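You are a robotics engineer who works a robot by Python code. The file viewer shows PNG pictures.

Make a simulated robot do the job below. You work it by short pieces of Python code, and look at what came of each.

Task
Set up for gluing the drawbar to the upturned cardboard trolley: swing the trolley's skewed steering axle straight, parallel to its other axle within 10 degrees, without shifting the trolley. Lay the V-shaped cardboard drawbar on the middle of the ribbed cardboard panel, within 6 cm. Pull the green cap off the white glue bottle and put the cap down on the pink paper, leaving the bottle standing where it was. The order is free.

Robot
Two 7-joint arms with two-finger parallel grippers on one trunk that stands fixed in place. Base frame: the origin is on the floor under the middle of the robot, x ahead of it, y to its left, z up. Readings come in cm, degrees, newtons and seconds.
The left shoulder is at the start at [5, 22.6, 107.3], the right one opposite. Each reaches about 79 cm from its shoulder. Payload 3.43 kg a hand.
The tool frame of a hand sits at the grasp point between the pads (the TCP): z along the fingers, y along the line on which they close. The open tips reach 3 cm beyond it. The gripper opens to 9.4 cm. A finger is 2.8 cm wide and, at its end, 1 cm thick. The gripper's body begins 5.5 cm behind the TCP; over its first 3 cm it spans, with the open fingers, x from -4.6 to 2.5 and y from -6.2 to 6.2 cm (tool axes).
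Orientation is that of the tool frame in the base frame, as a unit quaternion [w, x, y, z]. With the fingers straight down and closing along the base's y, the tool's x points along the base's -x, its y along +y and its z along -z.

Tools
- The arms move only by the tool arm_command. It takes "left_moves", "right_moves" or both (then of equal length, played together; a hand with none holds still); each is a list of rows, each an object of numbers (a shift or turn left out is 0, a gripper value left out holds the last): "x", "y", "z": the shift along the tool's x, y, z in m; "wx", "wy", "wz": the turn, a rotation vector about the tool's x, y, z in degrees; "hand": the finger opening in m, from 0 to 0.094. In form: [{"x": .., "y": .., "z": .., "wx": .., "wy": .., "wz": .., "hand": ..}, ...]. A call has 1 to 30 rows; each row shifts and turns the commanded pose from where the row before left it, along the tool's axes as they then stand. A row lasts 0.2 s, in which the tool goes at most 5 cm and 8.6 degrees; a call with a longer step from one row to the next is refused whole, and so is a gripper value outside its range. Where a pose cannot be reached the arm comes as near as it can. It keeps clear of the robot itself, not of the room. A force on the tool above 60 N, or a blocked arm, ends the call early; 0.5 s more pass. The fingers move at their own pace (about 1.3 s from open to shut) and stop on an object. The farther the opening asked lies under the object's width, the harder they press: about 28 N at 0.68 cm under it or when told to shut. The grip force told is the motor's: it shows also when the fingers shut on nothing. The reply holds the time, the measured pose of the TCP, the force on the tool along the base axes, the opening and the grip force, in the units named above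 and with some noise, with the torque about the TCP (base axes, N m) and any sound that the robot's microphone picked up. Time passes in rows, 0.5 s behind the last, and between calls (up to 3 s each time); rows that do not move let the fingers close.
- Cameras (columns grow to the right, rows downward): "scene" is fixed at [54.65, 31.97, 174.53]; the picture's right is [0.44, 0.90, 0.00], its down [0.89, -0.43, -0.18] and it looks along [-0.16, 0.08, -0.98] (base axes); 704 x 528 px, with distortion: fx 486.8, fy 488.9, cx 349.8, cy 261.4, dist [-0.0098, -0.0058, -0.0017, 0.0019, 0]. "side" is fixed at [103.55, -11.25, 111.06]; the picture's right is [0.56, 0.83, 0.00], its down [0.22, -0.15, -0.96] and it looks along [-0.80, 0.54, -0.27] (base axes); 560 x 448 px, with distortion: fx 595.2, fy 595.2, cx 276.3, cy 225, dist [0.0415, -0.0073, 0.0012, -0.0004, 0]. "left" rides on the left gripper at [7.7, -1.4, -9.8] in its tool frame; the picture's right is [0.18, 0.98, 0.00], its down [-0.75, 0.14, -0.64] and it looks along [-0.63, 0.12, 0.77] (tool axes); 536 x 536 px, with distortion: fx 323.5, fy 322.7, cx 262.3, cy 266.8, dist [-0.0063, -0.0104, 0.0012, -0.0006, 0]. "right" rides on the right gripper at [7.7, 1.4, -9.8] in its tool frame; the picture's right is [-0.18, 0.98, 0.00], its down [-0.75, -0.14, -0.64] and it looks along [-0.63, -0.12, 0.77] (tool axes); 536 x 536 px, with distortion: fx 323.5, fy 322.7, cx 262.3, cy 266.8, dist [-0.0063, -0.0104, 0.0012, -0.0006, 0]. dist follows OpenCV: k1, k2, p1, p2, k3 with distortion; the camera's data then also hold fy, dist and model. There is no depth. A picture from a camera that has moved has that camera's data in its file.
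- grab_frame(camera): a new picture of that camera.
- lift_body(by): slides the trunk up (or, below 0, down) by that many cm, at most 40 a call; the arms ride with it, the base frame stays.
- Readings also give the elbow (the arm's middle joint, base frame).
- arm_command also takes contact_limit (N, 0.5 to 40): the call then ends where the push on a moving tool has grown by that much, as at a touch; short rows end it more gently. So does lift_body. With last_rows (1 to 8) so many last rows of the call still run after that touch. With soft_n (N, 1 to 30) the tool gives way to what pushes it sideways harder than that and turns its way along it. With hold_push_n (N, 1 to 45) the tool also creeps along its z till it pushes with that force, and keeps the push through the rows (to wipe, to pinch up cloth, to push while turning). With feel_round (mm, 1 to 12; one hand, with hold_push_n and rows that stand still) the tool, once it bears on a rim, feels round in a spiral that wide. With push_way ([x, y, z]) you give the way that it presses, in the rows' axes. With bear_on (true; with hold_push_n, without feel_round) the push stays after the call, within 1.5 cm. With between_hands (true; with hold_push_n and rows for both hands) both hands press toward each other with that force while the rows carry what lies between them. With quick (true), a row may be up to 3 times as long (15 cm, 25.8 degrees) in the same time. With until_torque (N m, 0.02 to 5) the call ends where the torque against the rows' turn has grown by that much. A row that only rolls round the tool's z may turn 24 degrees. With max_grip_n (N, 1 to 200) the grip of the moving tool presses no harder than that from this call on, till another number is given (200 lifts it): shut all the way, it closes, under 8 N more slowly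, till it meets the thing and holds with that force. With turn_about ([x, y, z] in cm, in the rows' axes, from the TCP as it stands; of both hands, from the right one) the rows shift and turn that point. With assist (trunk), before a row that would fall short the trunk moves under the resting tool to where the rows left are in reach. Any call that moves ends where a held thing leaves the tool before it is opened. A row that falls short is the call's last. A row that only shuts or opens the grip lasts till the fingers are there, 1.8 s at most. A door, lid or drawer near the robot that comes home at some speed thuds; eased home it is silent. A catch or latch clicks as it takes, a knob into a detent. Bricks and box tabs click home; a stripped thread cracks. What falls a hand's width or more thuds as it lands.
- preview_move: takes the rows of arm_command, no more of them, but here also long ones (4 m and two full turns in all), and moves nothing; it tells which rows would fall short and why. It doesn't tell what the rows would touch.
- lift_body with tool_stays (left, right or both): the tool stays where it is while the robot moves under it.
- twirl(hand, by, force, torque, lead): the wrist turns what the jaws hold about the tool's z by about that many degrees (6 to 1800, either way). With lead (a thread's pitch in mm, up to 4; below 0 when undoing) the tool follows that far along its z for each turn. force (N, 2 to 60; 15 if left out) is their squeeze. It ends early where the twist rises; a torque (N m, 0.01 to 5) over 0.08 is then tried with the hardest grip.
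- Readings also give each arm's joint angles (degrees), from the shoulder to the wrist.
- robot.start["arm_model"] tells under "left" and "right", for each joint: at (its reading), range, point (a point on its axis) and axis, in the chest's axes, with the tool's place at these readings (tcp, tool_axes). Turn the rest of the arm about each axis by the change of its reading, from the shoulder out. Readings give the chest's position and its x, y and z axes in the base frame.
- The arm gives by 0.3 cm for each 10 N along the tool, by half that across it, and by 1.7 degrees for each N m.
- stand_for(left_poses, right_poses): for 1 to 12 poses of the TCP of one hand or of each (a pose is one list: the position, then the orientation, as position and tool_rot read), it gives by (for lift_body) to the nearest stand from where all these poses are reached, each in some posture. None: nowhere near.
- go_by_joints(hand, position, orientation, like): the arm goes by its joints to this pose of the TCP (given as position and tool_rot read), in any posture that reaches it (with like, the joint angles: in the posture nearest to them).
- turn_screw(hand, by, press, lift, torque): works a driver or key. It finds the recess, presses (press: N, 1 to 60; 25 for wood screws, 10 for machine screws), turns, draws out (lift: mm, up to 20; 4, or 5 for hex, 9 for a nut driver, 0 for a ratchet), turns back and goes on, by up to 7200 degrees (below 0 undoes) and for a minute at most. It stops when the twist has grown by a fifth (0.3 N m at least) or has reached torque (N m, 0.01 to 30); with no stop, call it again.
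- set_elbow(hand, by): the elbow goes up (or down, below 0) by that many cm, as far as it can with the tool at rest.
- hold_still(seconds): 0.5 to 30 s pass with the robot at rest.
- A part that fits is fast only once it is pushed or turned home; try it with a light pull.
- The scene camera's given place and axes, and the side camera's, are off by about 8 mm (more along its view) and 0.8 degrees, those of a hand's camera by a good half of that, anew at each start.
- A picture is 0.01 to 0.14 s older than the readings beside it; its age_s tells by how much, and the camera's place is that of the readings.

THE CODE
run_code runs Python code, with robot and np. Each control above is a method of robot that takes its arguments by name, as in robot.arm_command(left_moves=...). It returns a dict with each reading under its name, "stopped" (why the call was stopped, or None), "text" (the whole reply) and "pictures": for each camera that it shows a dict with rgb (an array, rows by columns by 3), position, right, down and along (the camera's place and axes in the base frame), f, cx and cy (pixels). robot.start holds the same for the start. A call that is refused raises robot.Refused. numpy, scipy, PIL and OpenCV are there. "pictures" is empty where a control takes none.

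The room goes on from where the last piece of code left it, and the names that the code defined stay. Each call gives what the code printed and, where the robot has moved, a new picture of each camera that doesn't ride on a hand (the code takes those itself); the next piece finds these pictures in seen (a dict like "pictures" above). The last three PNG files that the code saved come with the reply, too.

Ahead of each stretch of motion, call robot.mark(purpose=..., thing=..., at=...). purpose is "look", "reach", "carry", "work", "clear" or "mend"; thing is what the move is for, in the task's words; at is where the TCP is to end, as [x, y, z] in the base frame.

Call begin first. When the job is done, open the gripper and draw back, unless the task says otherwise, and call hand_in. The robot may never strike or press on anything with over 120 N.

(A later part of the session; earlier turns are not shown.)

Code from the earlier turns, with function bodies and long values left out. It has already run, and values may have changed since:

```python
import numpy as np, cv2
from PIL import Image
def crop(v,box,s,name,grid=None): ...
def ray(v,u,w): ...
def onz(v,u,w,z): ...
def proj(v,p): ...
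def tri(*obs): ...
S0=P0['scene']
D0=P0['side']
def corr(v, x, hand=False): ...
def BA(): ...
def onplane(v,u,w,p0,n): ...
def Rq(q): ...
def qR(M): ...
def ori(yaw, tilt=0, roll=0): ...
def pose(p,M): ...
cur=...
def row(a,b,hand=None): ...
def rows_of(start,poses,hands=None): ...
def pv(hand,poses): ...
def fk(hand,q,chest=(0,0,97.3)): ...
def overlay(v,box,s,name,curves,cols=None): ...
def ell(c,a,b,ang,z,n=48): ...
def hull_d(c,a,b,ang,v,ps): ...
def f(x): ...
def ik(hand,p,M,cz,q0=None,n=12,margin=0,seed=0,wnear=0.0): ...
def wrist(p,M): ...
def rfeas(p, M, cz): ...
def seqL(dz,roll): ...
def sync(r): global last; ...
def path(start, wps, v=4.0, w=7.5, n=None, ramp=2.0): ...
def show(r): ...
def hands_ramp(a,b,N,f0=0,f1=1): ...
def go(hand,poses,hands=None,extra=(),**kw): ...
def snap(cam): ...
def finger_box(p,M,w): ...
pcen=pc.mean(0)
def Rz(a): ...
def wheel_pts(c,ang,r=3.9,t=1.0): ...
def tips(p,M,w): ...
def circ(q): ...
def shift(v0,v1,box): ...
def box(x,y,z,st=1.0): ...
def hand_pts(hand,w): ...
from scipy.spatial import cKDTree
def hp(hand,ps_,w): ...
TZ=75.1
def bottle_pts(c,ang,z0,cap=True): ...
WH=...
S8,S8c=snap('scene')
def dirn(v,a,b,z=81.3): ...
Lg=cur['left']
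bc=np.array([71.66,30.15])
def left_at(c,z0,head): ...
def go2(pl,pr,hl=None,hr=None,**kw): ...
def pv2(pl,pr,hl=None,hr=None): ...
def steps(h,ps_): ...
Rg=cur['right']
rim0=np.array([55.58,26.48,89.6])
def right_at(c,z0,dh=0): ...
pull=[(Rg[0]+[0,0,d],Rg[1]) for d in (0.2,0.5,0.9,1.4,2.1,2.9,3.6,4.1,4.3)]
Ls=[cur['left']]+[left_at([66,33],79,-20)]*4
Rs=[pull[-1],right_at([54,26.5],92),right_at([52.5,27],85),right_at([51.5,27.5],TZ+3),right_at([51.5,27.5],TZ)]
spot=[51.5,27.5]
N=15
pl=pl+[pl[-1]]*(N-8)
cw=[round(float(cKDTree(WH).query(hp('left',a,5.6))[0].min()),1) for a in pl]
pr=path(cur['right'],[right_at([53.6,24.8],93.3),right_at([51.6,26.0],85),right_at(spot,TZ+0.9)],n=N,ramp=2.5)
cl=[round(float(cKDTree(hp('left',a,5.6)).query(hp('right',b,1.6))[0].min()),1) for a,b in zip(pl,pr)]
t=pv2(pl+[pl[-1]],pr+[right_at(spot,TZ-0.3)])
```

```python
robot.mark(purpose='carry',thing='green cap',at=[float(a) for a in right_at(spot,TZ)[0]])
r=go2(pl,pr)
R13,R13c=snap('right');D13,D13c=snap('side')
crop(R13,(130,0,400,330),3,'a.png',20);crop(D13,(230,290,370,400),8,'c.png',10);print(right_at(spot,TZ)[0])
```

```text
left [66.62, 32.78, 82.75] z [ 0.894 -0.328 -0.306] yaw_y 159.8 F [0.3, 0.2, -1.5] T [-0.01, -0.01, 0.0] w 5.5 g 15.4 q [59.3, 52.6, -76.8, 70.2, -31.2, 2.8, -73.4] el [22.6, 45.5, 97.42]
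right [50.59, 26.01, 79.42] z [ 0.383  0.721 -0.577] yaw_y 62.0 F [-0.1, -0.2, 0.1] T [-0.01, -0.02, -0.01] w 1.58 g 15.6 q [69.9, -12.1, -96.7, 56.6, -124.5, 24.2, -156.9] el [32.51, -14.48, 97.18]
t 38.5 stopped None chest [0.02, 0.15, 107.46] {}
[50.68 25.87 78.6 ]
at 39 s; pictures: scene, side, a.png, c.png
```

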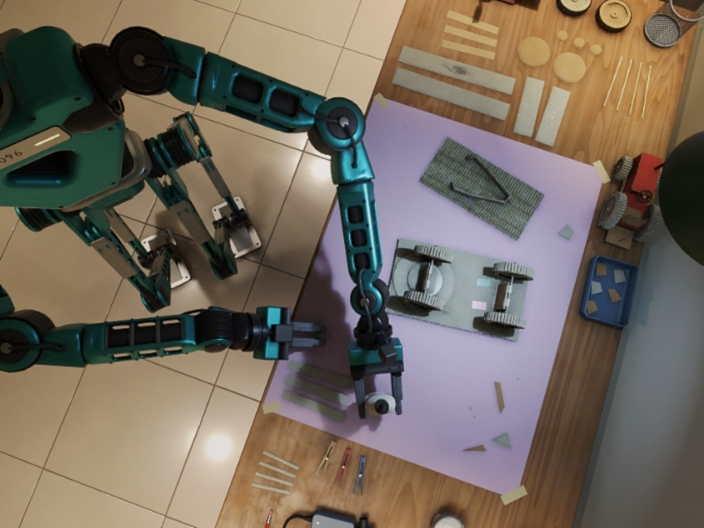

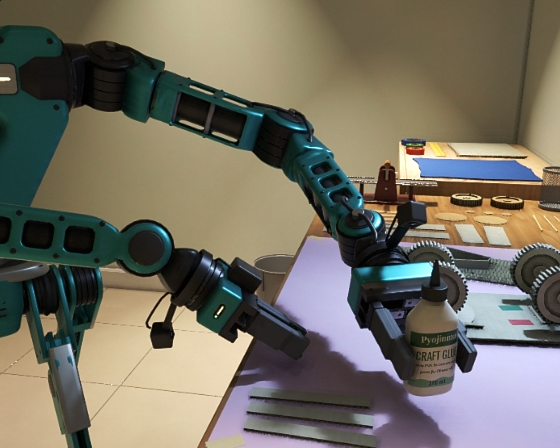

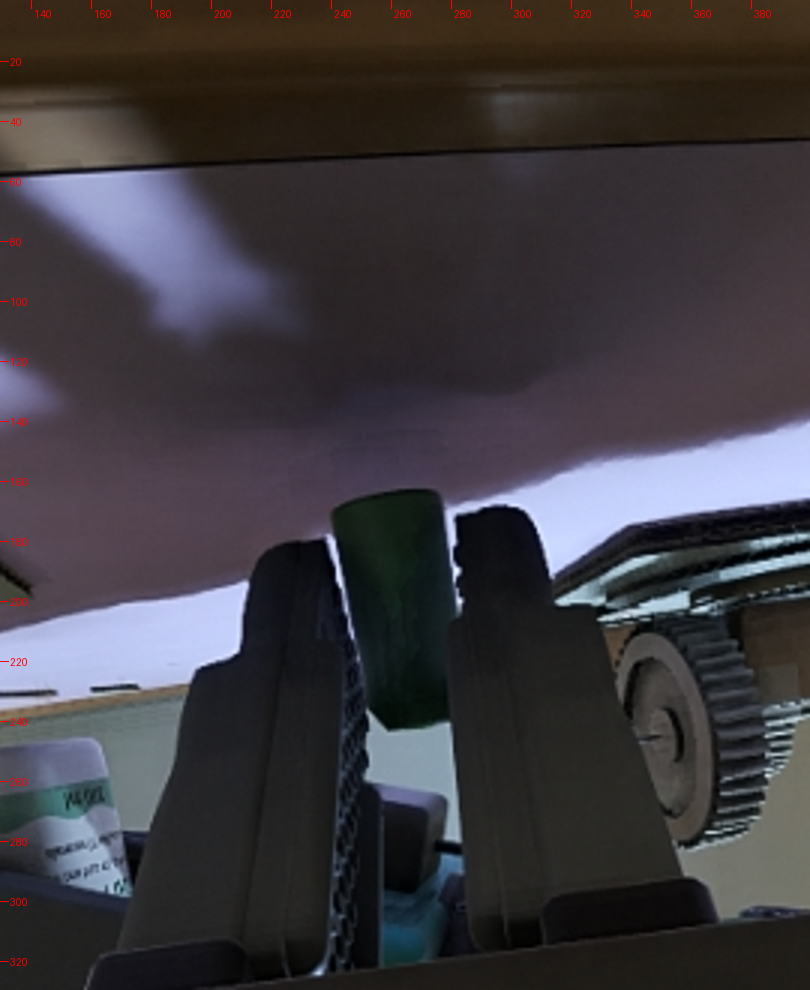

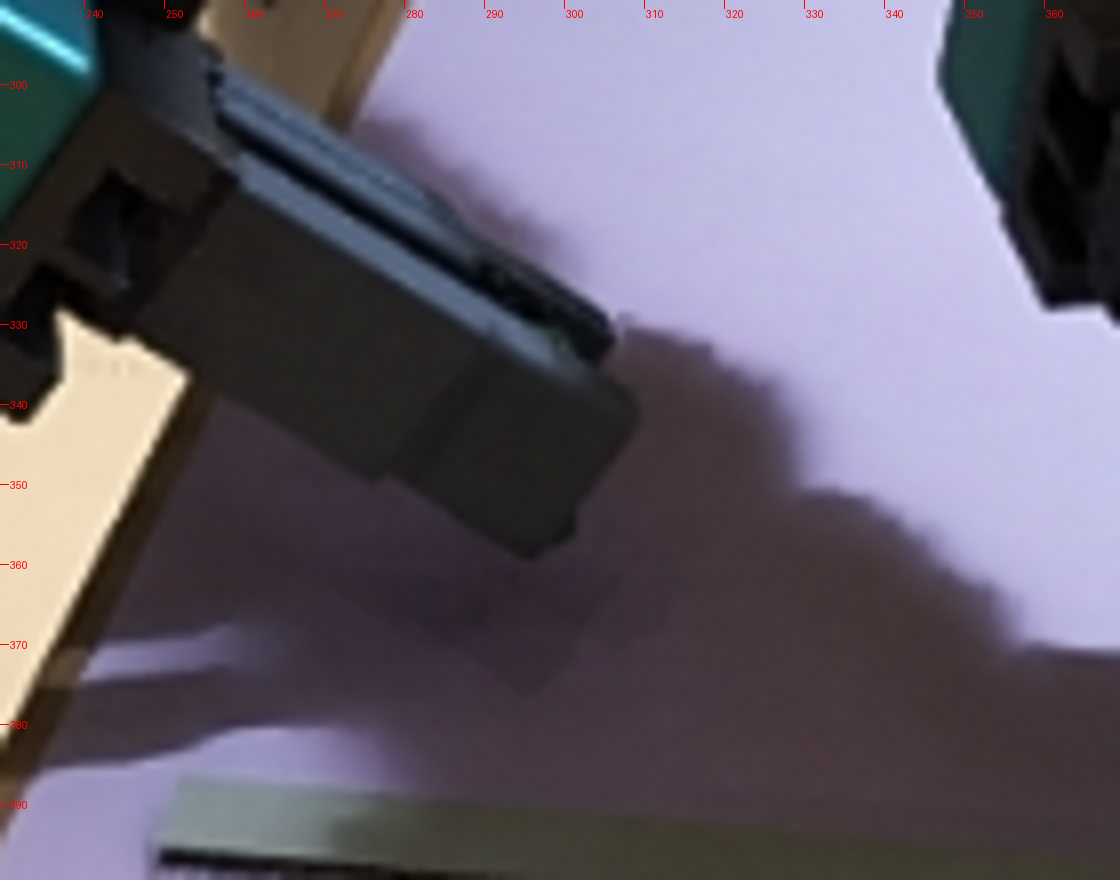

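```python
p,M=cur['right']
ps=[(p+[0,0,-d],M) for d in (0.35,0.6,0.75,0.9,1.02,1.14,1.25)]
r=go('right',ps,contact_limit=2.5)
R14,R14c=snap('right')
im=R14['rgb'].astype(float);im=(255*(im/255)**0.55).astype(np.uint8);crop(dict(rgb=im),(170,100,350,280),6,'a.png',10)
```

```text
left [66.62, 32.76, 82.76] z [ 0.894 -0.328 -0.306] yaw_y 159.8 F [0.4, -0.5, -1.4] T [0.0, -0.02, -0.01] w 5.5 g 15.6 q [59.3, 52.6, -76.8, 70.1, -31.2, 2.8, -73.4] el [22.6, 45.5, 97.42]
right [50.58, 26.02, 78.2] z [ 0.384  0.723 -0.575] yaw_y 61.9 F [-0.8, -0.5, -0.1] T [-0.02, -0.01, -0.03] w 1.58 g 16.3 q [68.8, -12.8, -97.4, 54.6, -124.2, 22.7, -157.8] el [32.12, -13.9, 96.33]
t 40.4 stopped None chest [0.02, 0.14, 107.47] {}
at 40 s; pictures: scene, side, a.png
```

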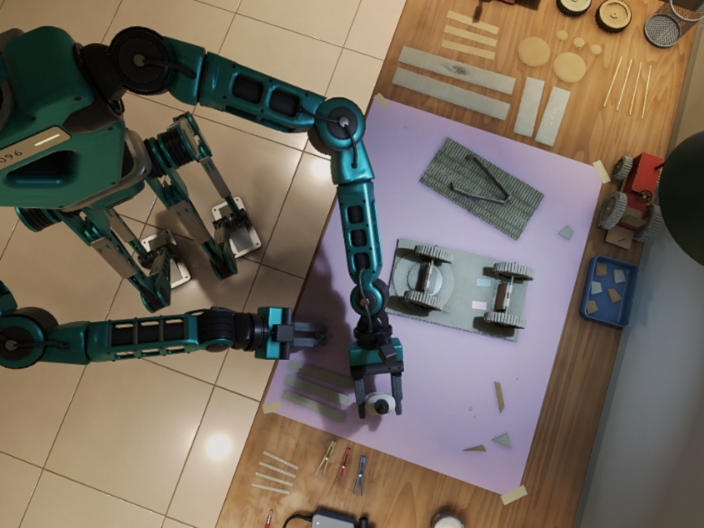

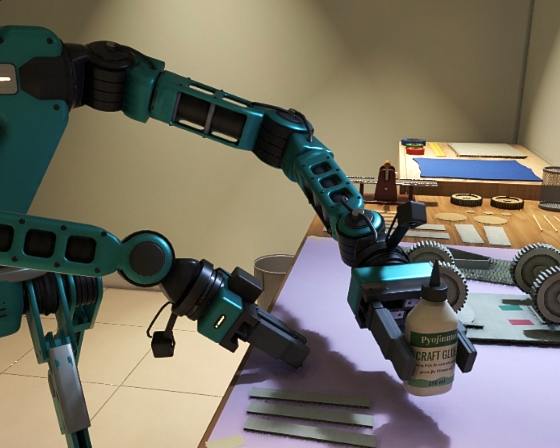

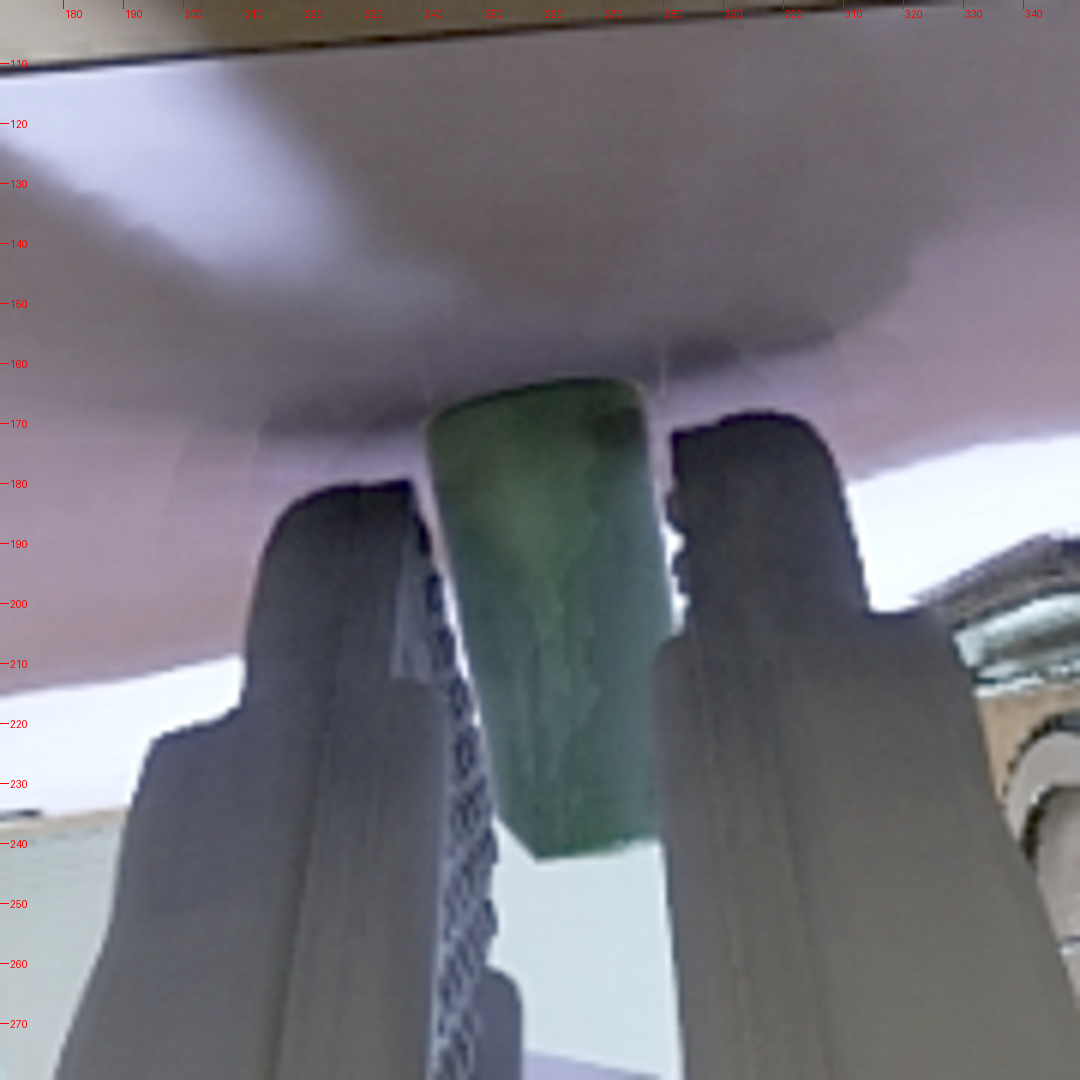

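```python
p,M=cur['right']
ps=[(p+[0,0,-d],M) for d in (0.08,0.16,0.24,0.3)]
r=go('right',ps,contact_limit=2.0)
R14,R14c=snap('right')
im=R14['rgb'].astype(float);im=(255*(im/255)**0.55).astype(np.uint8);crop(dict(rgb=im),(170,100,350,280),6,'a.png',10)
```

```text
left [66.61, 32.76, 82.74] z [ 0.894 -0.328 -0.306] yaw_y 159.8 F [0.5, -0.2, -1.0] T [0.01, 0.01, 0.0] w 5.5 g 15.4 q [59.3, 52.6, -76.8, 70.2, -31.2, 2.8, -73.4] el [22.6, 45.5, 97.42]
right [50.61, 26.01, 78.2] z [ 0.384  0.723 -0.575] yaw_y 61.9 F [-0.2, -0.1, 0.2] T [0.03, 0.0, -0.01] w 1.58 g 16.2 q [68.8, -12.8, -97.5, 54.6, -124.0, 22.7, -157.9] el [32.21, -13.81, 96.85]
t 41.5 stopped stopped in row 3 (right hand): the force on the tool changed by as much as was asked; the commanded pose now lies on the row's line, as far along as the tool got chest [0.01, 0.14, 107.46] {}
at 42 s; pictures: scene, side, a.png
```

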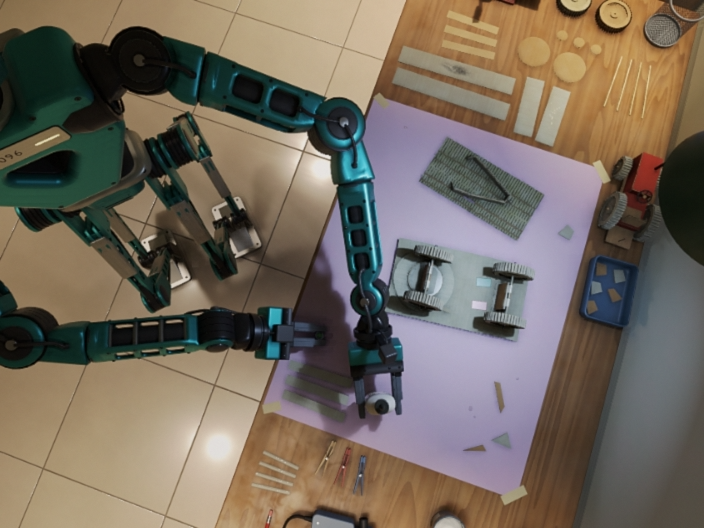

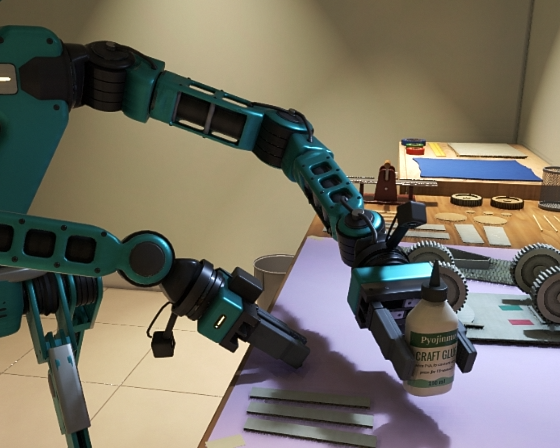

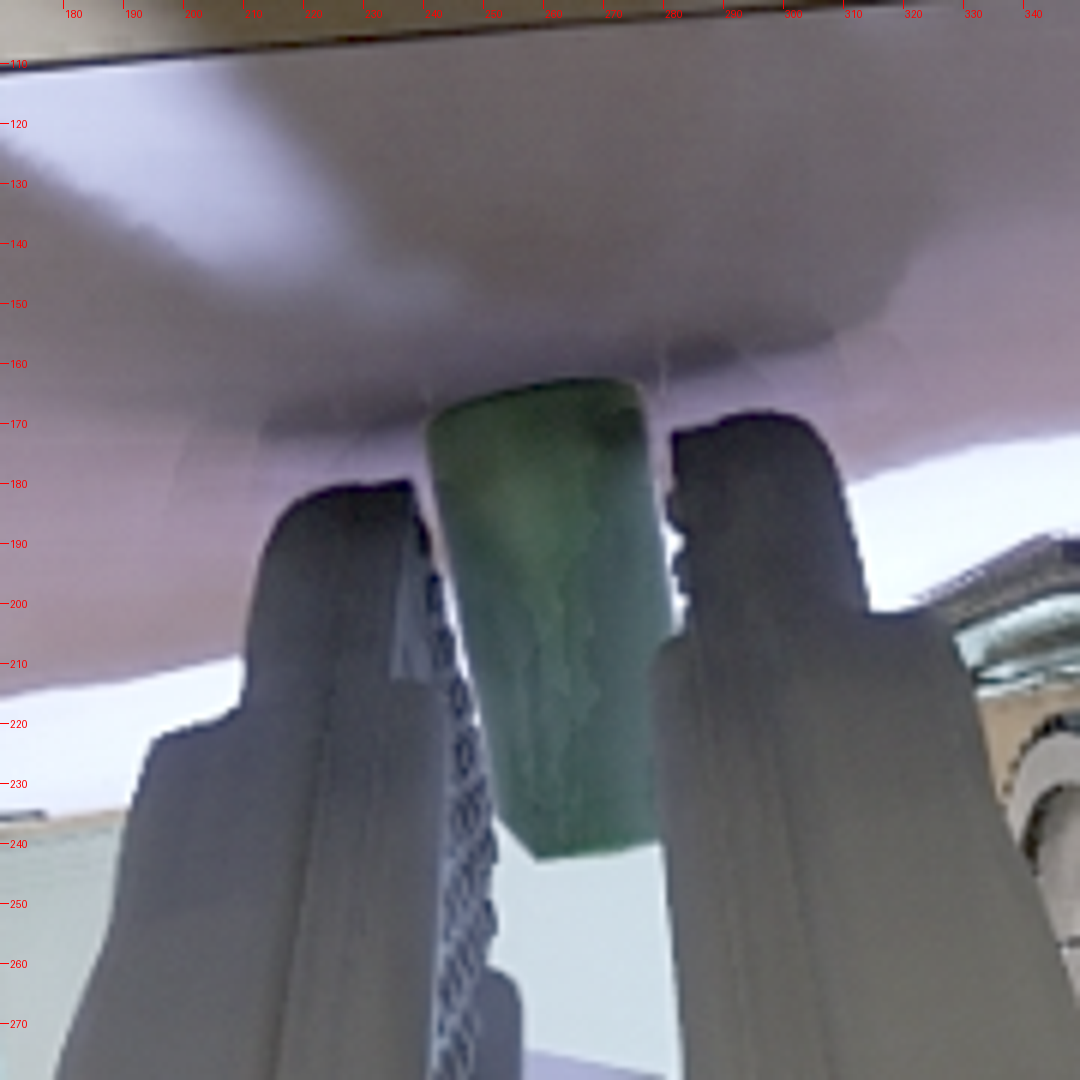

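```python
p,M=cur['right']
rend=(np.array([42.5,7.0,94.0]),ori(58,50))
robot.mark(purpose='clear',thing='green cap',at=[float(a) for a in rend[0]])
r=robot.arm_command(right_moves=[dict(hand=0.036)]);sync(r);show(r)
R15,_=snap('right')
im=R15['rgb'].astype(float);im=(255*(im/255)**0.55).astype(np.uint8);crop(dict(rgb=im),(170,100,350,280),4,'a.png',10)
p,M=cur['right']
N=16
pr=path(cur['right'],[(p-5*M[:,2]+[0,0,0.3],M),rend],n=11);pr+= [pr[-1]]*(N-11)
pl=path(cur['left'],[left_at([70.3,31.0],78.0,10),(Lg[0]+[0,0,0.8],Lg[1])],n=N-4);pl=[cur['left']]*4+pl
hr=[0.036]*4+hands_ramp(0.036,0.07,N-4,0,0.5)
print(steps('left',pl),steps('right',pr))
cl=[round(float(cKDTree(hp('left',a,5.6)).query(hp('right',b,w*100))[0].min()),1) for a,b,w in zip(pl,pr,hr)];print(cl)
capp=np.array([[51.4,27.6,z] for z in (75.5,77,78.3)])
print([round(float(cKDTree(capp).query(hp('left',a,5.6))[0].min()),1) for a in pl])
print([round(float(cKDTree(WH).query(hp('left',a,5.6))[0].min()),1) for a in pl])
print(pv2(pl,pr,None,hr))
```

```text
left [66.62, 32.76, 82.76] z [ 0.892 -0.332 -0.306] yaw_y 159.5 F [0.1, 0.6, -0.7] T [0.03, -0.01, -0.01] w 5.5 g 15.4 q [59.3, 52.6, -76.8, 70.2, -31.2, 2.8, -73.4] el [22.6, 45.5, 97.42]
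right [50.63, 26.0, 78.18] z [ 0.384  0.723 -0.575] yaw_y 61.9 F [-0.1, 0.2, -1.2] T [0.0, -0.01, 0.02] w 3.59 g 0.1 q [68.8, -12.8, -97.5, 54.5, -124.0, 22.7, -158.0] el [32.21, -13.81, 96.85]
t 42.4 stopped None chest [0.02, 0.15, 107.46] {}
(np.float64(0.8), np.float64(5.1)) (np.float64(2.9), np.float64(1.1))
[6.3, 6.8, 8.2, 10.2, 12.3, 13.5, 13.5, 13.4, 13.8, 14.0, 13.4, 12.7, 11.8, 11.0, 10.7, 10.7]
[7.2, 7.2, 7.2, 7.2, 7.1, 6.9, 6.9, 6.2, 5.6, 5.2, 5.0, 5.1, 5.4, 5.8, 6.4, 6.5]
[4.1, 4.1, 4.1, 4.1, 4.4, 5.5, 7.0, 8.5, 9.6, 10.7, 11.9, 13.2, 14.6, 15.8, 16.7, 17.0]
every row is in reach
at 42 s; pictures: scene, side, a.png
```

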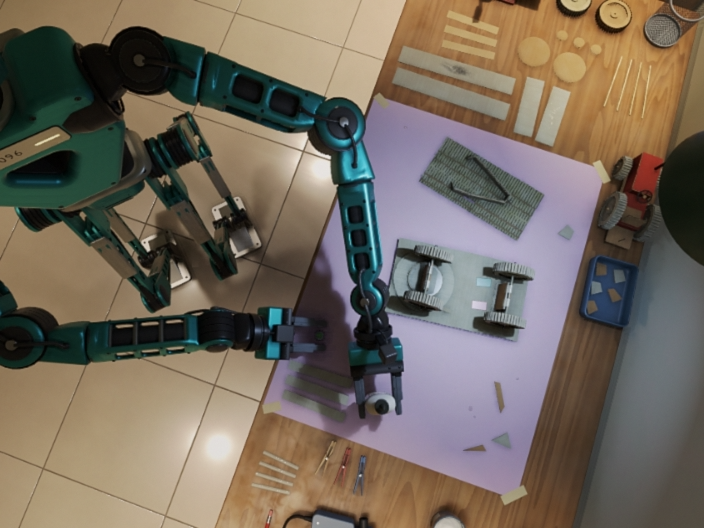

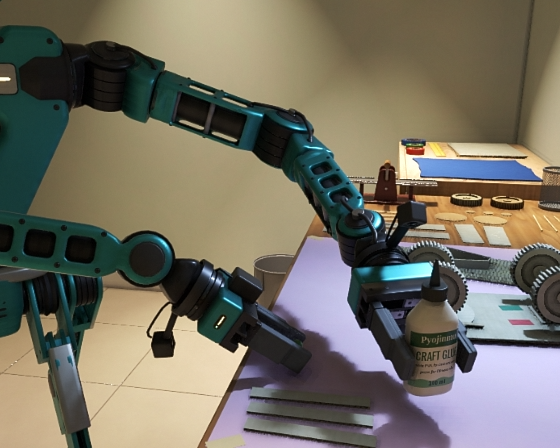

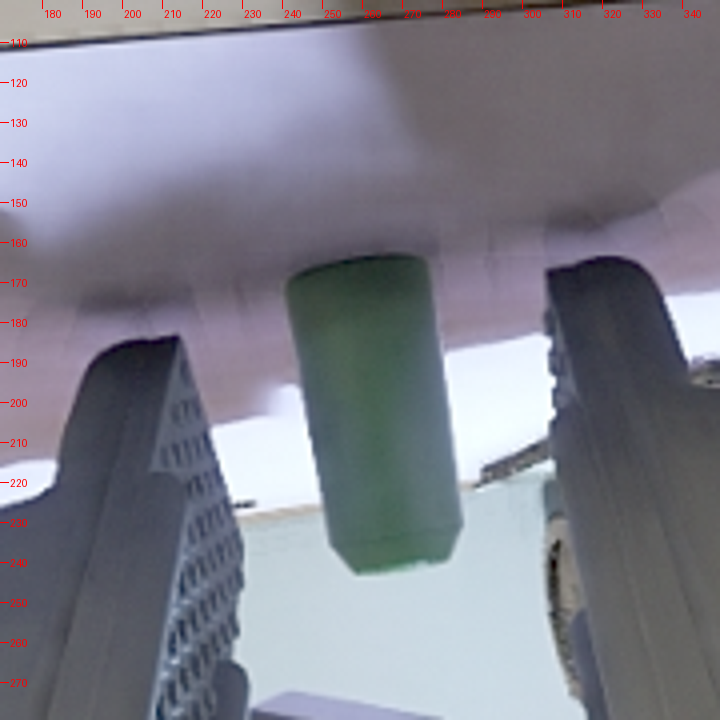

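```python
robot.mark(purpose='carry',thing='white glue bottle, back to where it stood',at=[float(a) for a in Lg[0]])
r=go2(pl,pr,None,hr)
print(Lg[0])
L16,L16c=snap('left');D16,D16c=snap('side')
crop(L16,(0,0,536,400),2,'a.png');crop(D16,(230,260,520,448),4,'c.png',20);
```

```text
left [71.03, 29.89, 80.38] z [ 0.815  0.493 -0.304] yaw_y -148.9 F [-0.2, 0.1, -1.2] T [-0.02, -0.01, -0.01] w 5.5 g 15.5 q [69.5, 24.8, -95.2, 55.1, 0.4, -59.7, -74.7] el [31.4, 33.37, 97.29]
right [42.48, 6.98, 93.97] z [ 0.404  0.654 -0.64 ] yaw_y 58.4 F [0.0, 0.0, 0.2] T [0.0, 0.02, -0.03] w 7.01 g 0.1 q [84.4, 27.4, -86.7, 117.5, -125.0, 51.7, -138.3] el [32.47, -34.71, 104.63]
t 46.0 stopped None chest [0.02, 0.14, 107.46] {}
[71.03 29.83 79.55]
at 46 s; pictures: scene, side, a.png, c.png
```

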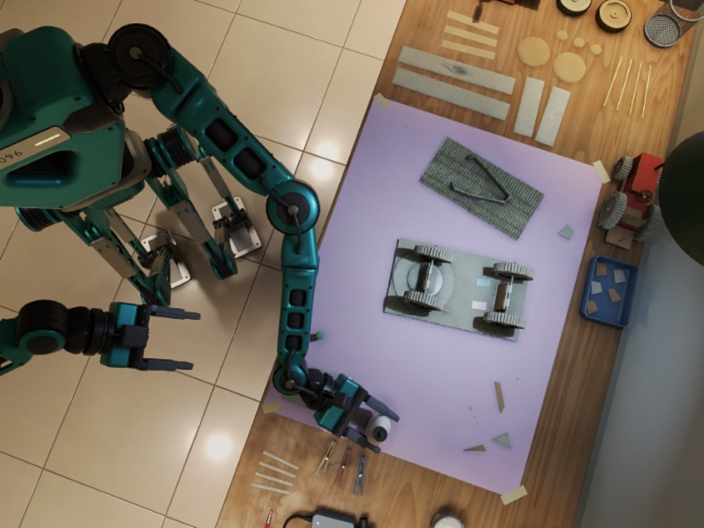

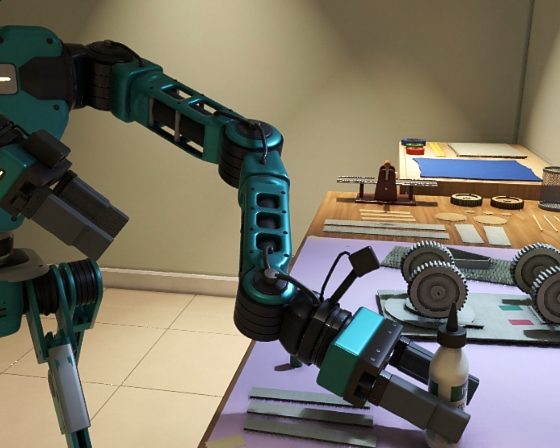

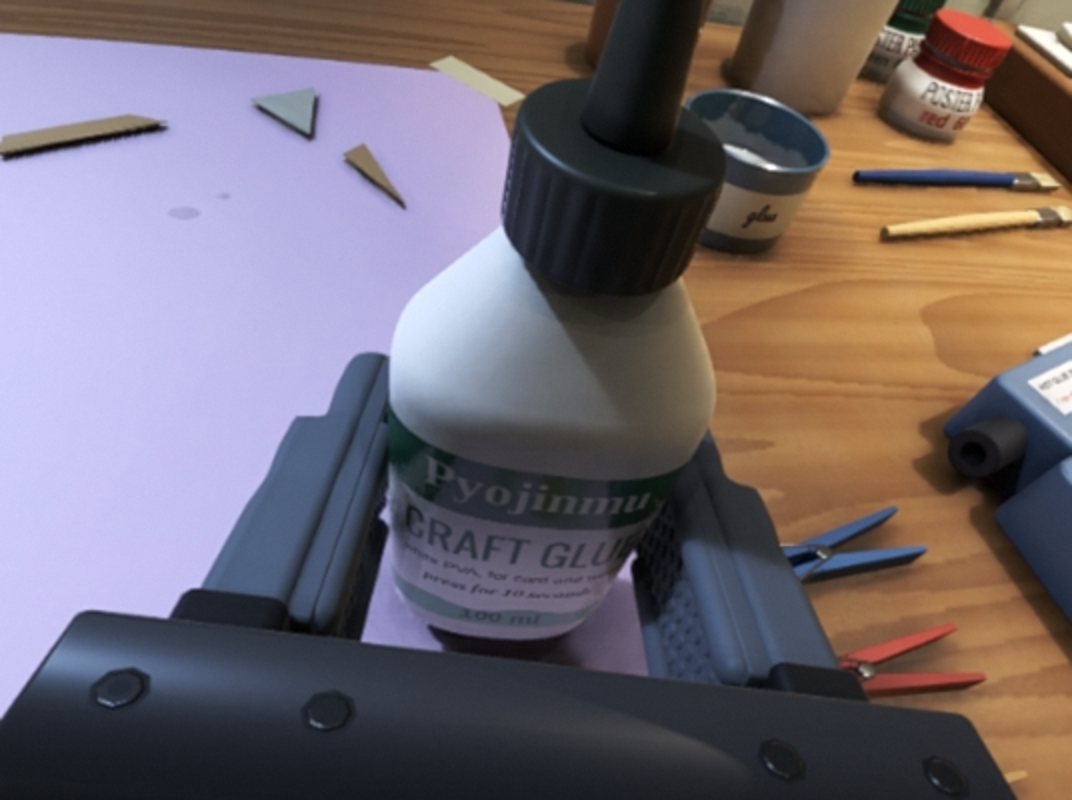

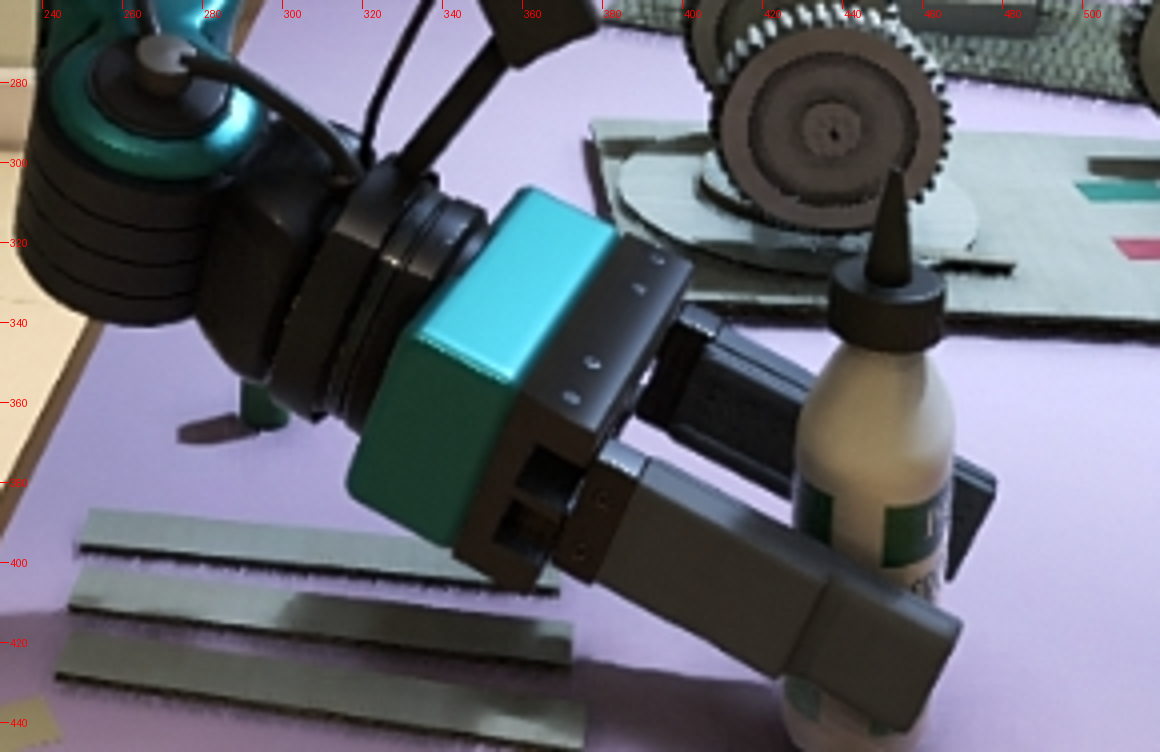

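```python
p,M=cur['left']
tgt=np.array([71.06,29.76])
ps=[(np.array([*(p[:2]+(tgt-p[:2])*min(1,d/0.6)),p[2]-d]),M) for d in (0.35,0.62,0.8,0.95,1.1,1.2)]
r=go('left',ps,contact_limit=3.0)
```

```text
left [71.12, 29.75, 79.48] z [ 0.817  0.49  -0.303] yaw_y -149.1 F [0.4, 0.4, -0.4] T [0.03, 0.01, -0.02] w 5.5 g 15.7 q [68.6, 23.8, -95.3, 53.1, -0.5, -58.8, -73.8] el [31.54, 32.71, 96.74]
right [42.47, 6.98, 93.96] z [ 0.404  0.654 -0.64 ] yaw_y 58.4 F [0.2, 0.5, -0.2] T [0.02, 0.01, 0.02] w 7.01 g 0.1 q [84.4, 27.4, -86.7, 117.5, -125.0, 51.7, -138.3] el [32.47, -34.71, 104.63]
t 47.6 stopped stopped in row 6 (left hand): the force on the tool changed by as much as was asked; the commanded pose now lies on the row's line, as far along as the tool got chest [0.01, 0.14, 107.46] {}
at 48 s; pictures: scene, side
```

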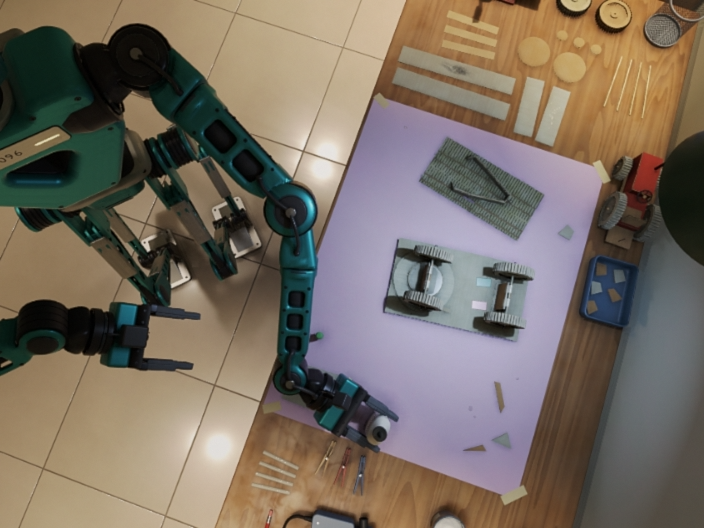

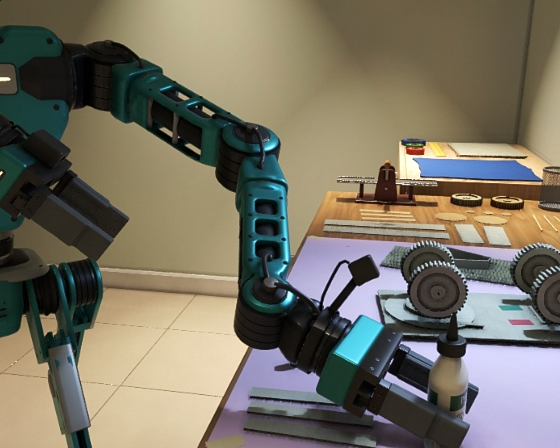

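```python
p,M=cur['left']
lend=(np.array([58.0,29.0,97.0]),ori(20,68,180))
ps=path((p,M),[(p-6*M[:,2]+[0,0,0.5],M),(p-10*M[:,2]+[0,0.8,5.5],ori(28,71,180)),lend],v=3.2,w=6)
BT=bottle_pts(bc,-59,TZ,False)
c1=[round(float(cKDTree(capp).query(hp('left',a,8.6))[0].min()),1) for a in ps];c2=[round(float(cKDTree(BT).query(hp('left',a,8.6))[0].min()),1) for a in ps];c3=[round(float(cKDTree(hp('right',cur['right'],7)).query(hp('left',a,8.6))[0].min()),1) for a in ps]
t=pv('left',ps)['text'];print(c1,c2,c3,t,sep='\n')
if min(c1)>3 and min(c2)>1 and min(c3)>3 and t.startswith('every'):
    robot.mark(purpose='clear',thing='white glue bottle',at=[float(a) for a in lend[0]])
    r=go('left',[(p,M)]+ps,[0.086]*(len(ps)+1))
    S17,S17c=snap('scene');D17,D17c=snap('side')
    a=crop(S0,(250,110,630,510),2,'a.png');b=crop(S17,(250,110,630,510),2,'a.png');im=Image.new('RGB',(1520,800));im.paste(a,(0,0));im.paste(b,(760,0));im.save('a.png')
    crop(D17,(230,220,560,448),4,'c.png',20);print(r['text'][-200:])
```

```text
[6.0, 5.5, 5.3, 6.8, 8.6, 10.1, 11.9, 14.1, 15.9, 16.5]
[1.4, 1.4, 2.8, 4.7, 6.2, 7.8, 9.2, 10.5, 11.6, 12.0]
[10.4, 8.3, 5.6, 3.5, 3.4, 2.0, 4.3, 7.4, 10.0, 10.8]
every row is in reach
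at 48 s; pictures: scene, side
```

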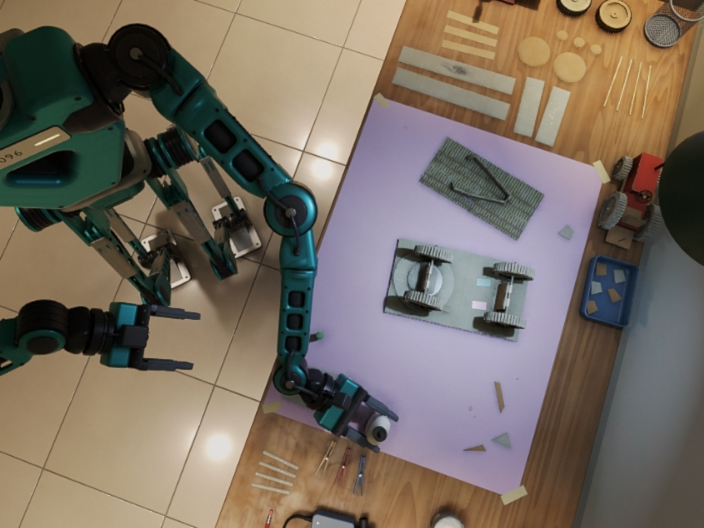

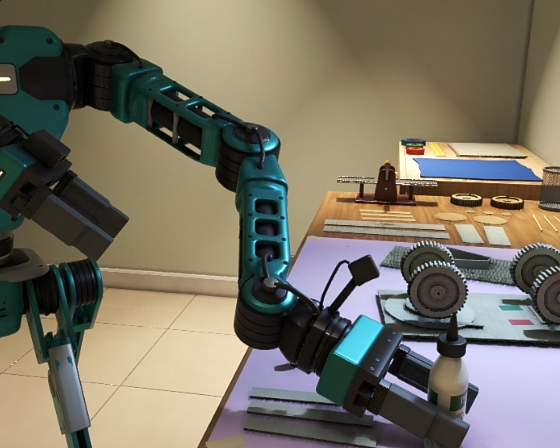

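```python
lend=(np.array([58.0,32.0,97.0]),ori(10,70,180))
ps=path((p,M),[(p-5*M[:,2]+[0,0,0.7],M),(p-8*M[:,2]+[-0.8,2.0,5.5],ori(22,71,180)),lend],v=3.0,w=6)
c1=[round(float(cKDTree(capp).query(hp('left',a,8.6))[0].min()),1) for a in ps];c2=[round(float(cKDTree(BT).query(hp('left',a,8.6))[0].min()),1) for a in ps];c3=[round(float(cKDTree(hp('right',cur['right'],7)).query(hp('left',a,8.6))[0].min()),1) for a in ps]
t=pv('left',ps)['text'];print(c1,c2,c3,t,sep='\n')
if min(c1)>3 and min(c2)>1 and min(c3)>3 and t.startswith('every'):
    robot.mark(purpose='clear',thing='white glue bottle',at=[float(a) for a in lend[0]])
    r=go('left',[(p,M)]+ps,[0.086]*(len(ps)+1))
    S17,S17c=snap('scene');D17,D17c=snap('side')
    a=crop(S0,(250,110,630,510),2,'a.png');b=crop(S17,(250,110,630,510),2,'a.png');im=Image.new('RGB',(1520,800));im.paste(a,(0,0));im.paste(b,(760,0));im.save('a.png')
    crop(D17,(230,220,560,448),4,'c.png',20);print(r['text'][-200:])
```

```text
[6.0, 6.0, 5.5, 6.6, 7.5, 8.9, 10.6, 12.4, 14.3, 15.8, 16.3]
[1.4, 1.2, 2.2, 3.4, 4.4, 5.7, 7.1, 8.5, 10.1, 11.4, 11.9]
[10.5, 8.5, 6.2, 5.4, 5.2, 5.2, 7.0, 9.6, 12.4, 14.4, 15.1]
every row is in reach
left [58.08, 31.92, 97.03] z [ 0.924  0.17  -0.342] yaw_y -169.7 F [0.1, 0.3, -0.7] T [0.01, -0.02, 0.03] w 8.67 g 0.1 q [84.1, 65.1, -91.0, 113.0, 15.8, -58.8, -96.9] el [19.62, 49.22, 106.4]
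right [42.48, 6.98, 93.96] z [ 0.404  0.654 -0.64 ] yaw_y 58.4 F [-0.7, 0.2, -0.2] T [-0.02, 0.02, 0.0] w 7.01 g 0.1 q [84.0, 27.4, -86.9, 117.5, -125.5, 51.5, -138.2] el [32.67, -34.59, 104.63]
t 50.8 stopped None chest [0.03, 0.06, 107.71] {}
rn about the tool's z of: [100.0, -360.0]
trunk travel left (down, up): [-10.2, 16.5]
chest position: [0.03, 0.06, 107.71]
chest axes: [[1.0, 0.0, 0.0001], [0.0, 1.0, -0.0001], [-0.0001, 0.0001, 1.0]]
at 51 s; pictures: scene, side, a.png, c.png
```

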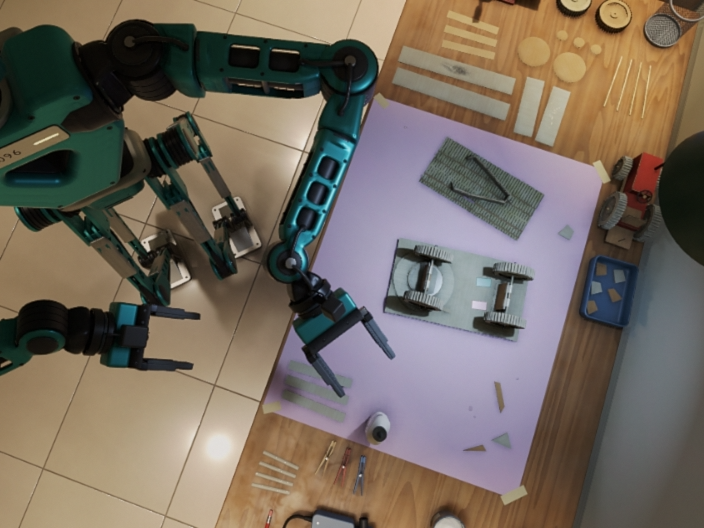

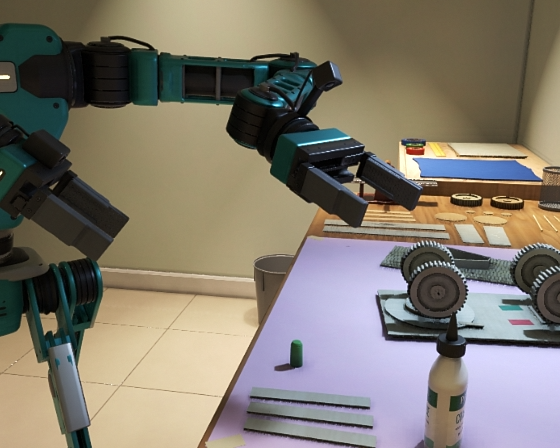

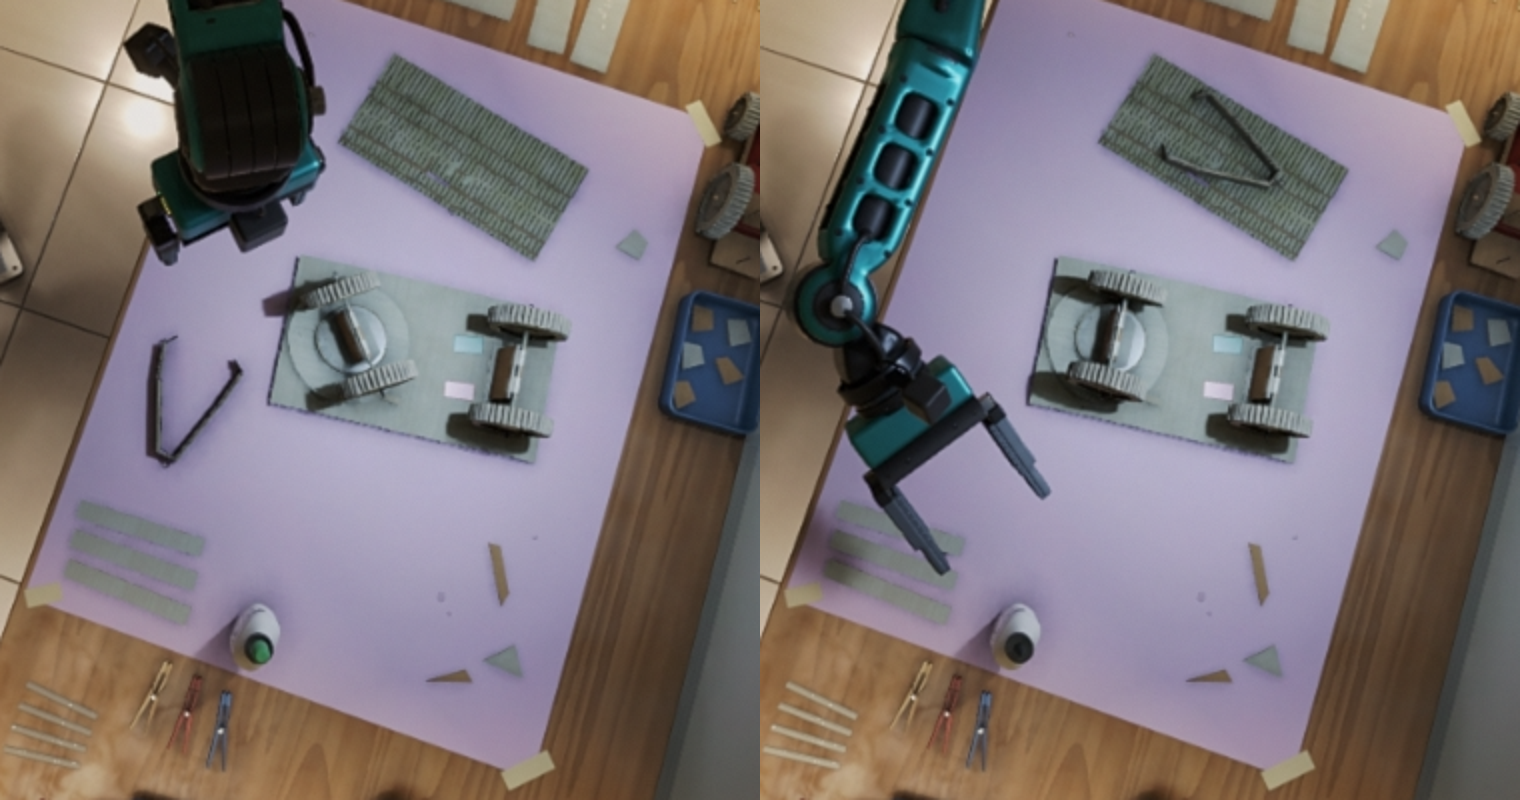

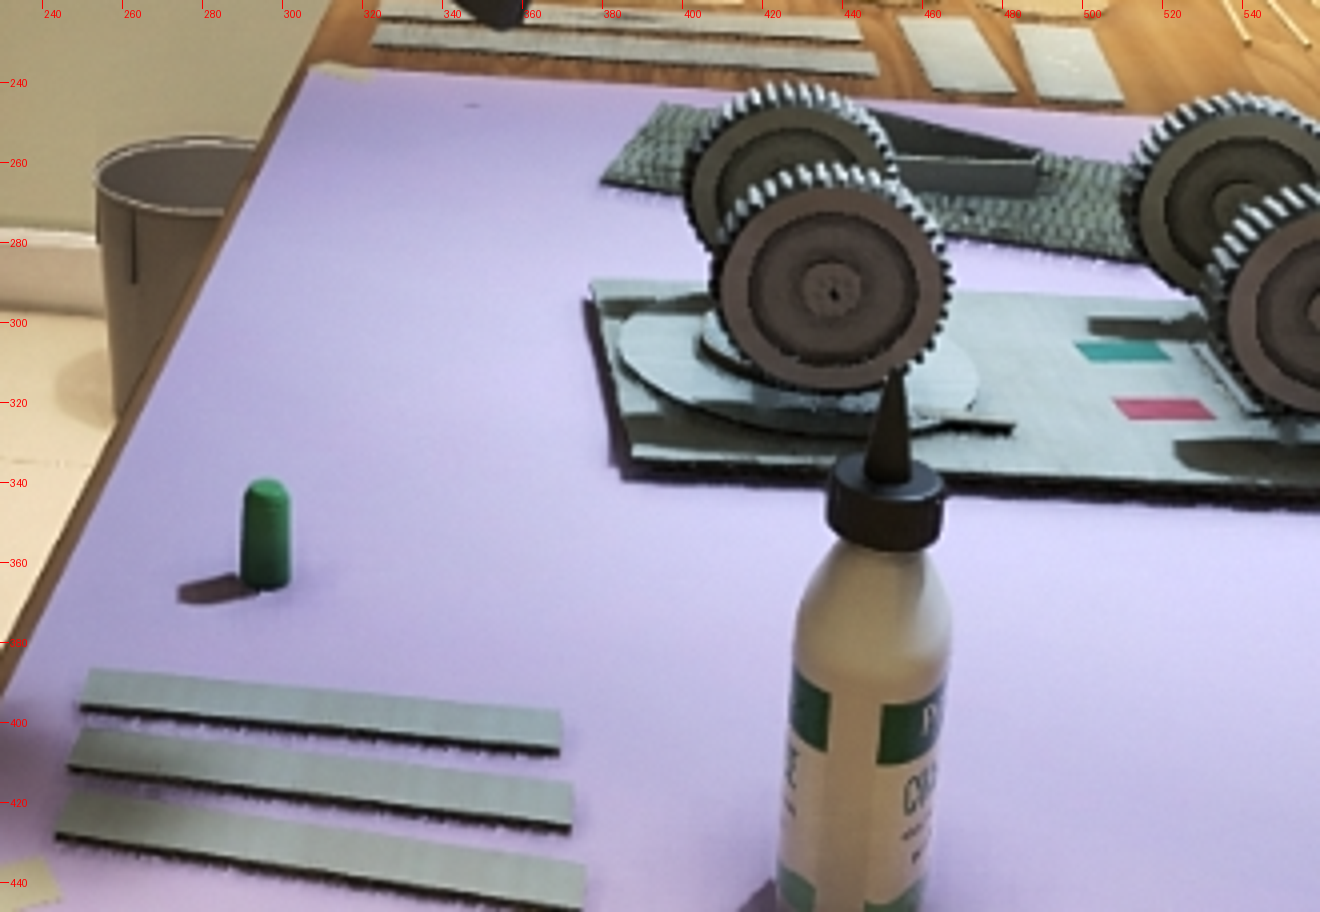

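```python
print('trolley px',shift(S0,S17,(468,285,540,348)))
print('bottle px scene',shift(S0,S17,(358,405,396,450)),'side',shift(D0,D17,(420,358,472,446)))
dp=np.array([onz(S17c,*uv,77.1) for uv in [(452,188),(473,158),(504,201.5),(508,195.5)]]);dc=(dp[:2].mean(0)+dp[2:].mean(0))/2
print('drawbar centre',dc.round(1),'panel centre',pcen.round(1),'off',np.linalg.norm((dc-pcen)[:2]).round(1))
print('cap',onz(D17c,295.7,364,75.0).round(1))
print('axles',shift(S8,S17,(400,240,455,312)))
```

```text
trolley px (0.984, array([-0.4 ,  0.09]), -0.09)
bottle px scene (0.932, array([ 0.35, -0.1 ]), -0.12) side (0.974, array([ 0.23, -0.43]), -0.02)
drawbar centre [38.8 71.5 77.1] panel centre [38.5 71.5 75.4] off 0.3
cap [51.2 27.6 75. ]
axles (1.0, array([0.01, 0.01]), 0.04)
at 51 s; pictures: none, as the robot has not moved
```

Request:
hand_in()

```text
Handed in.
```

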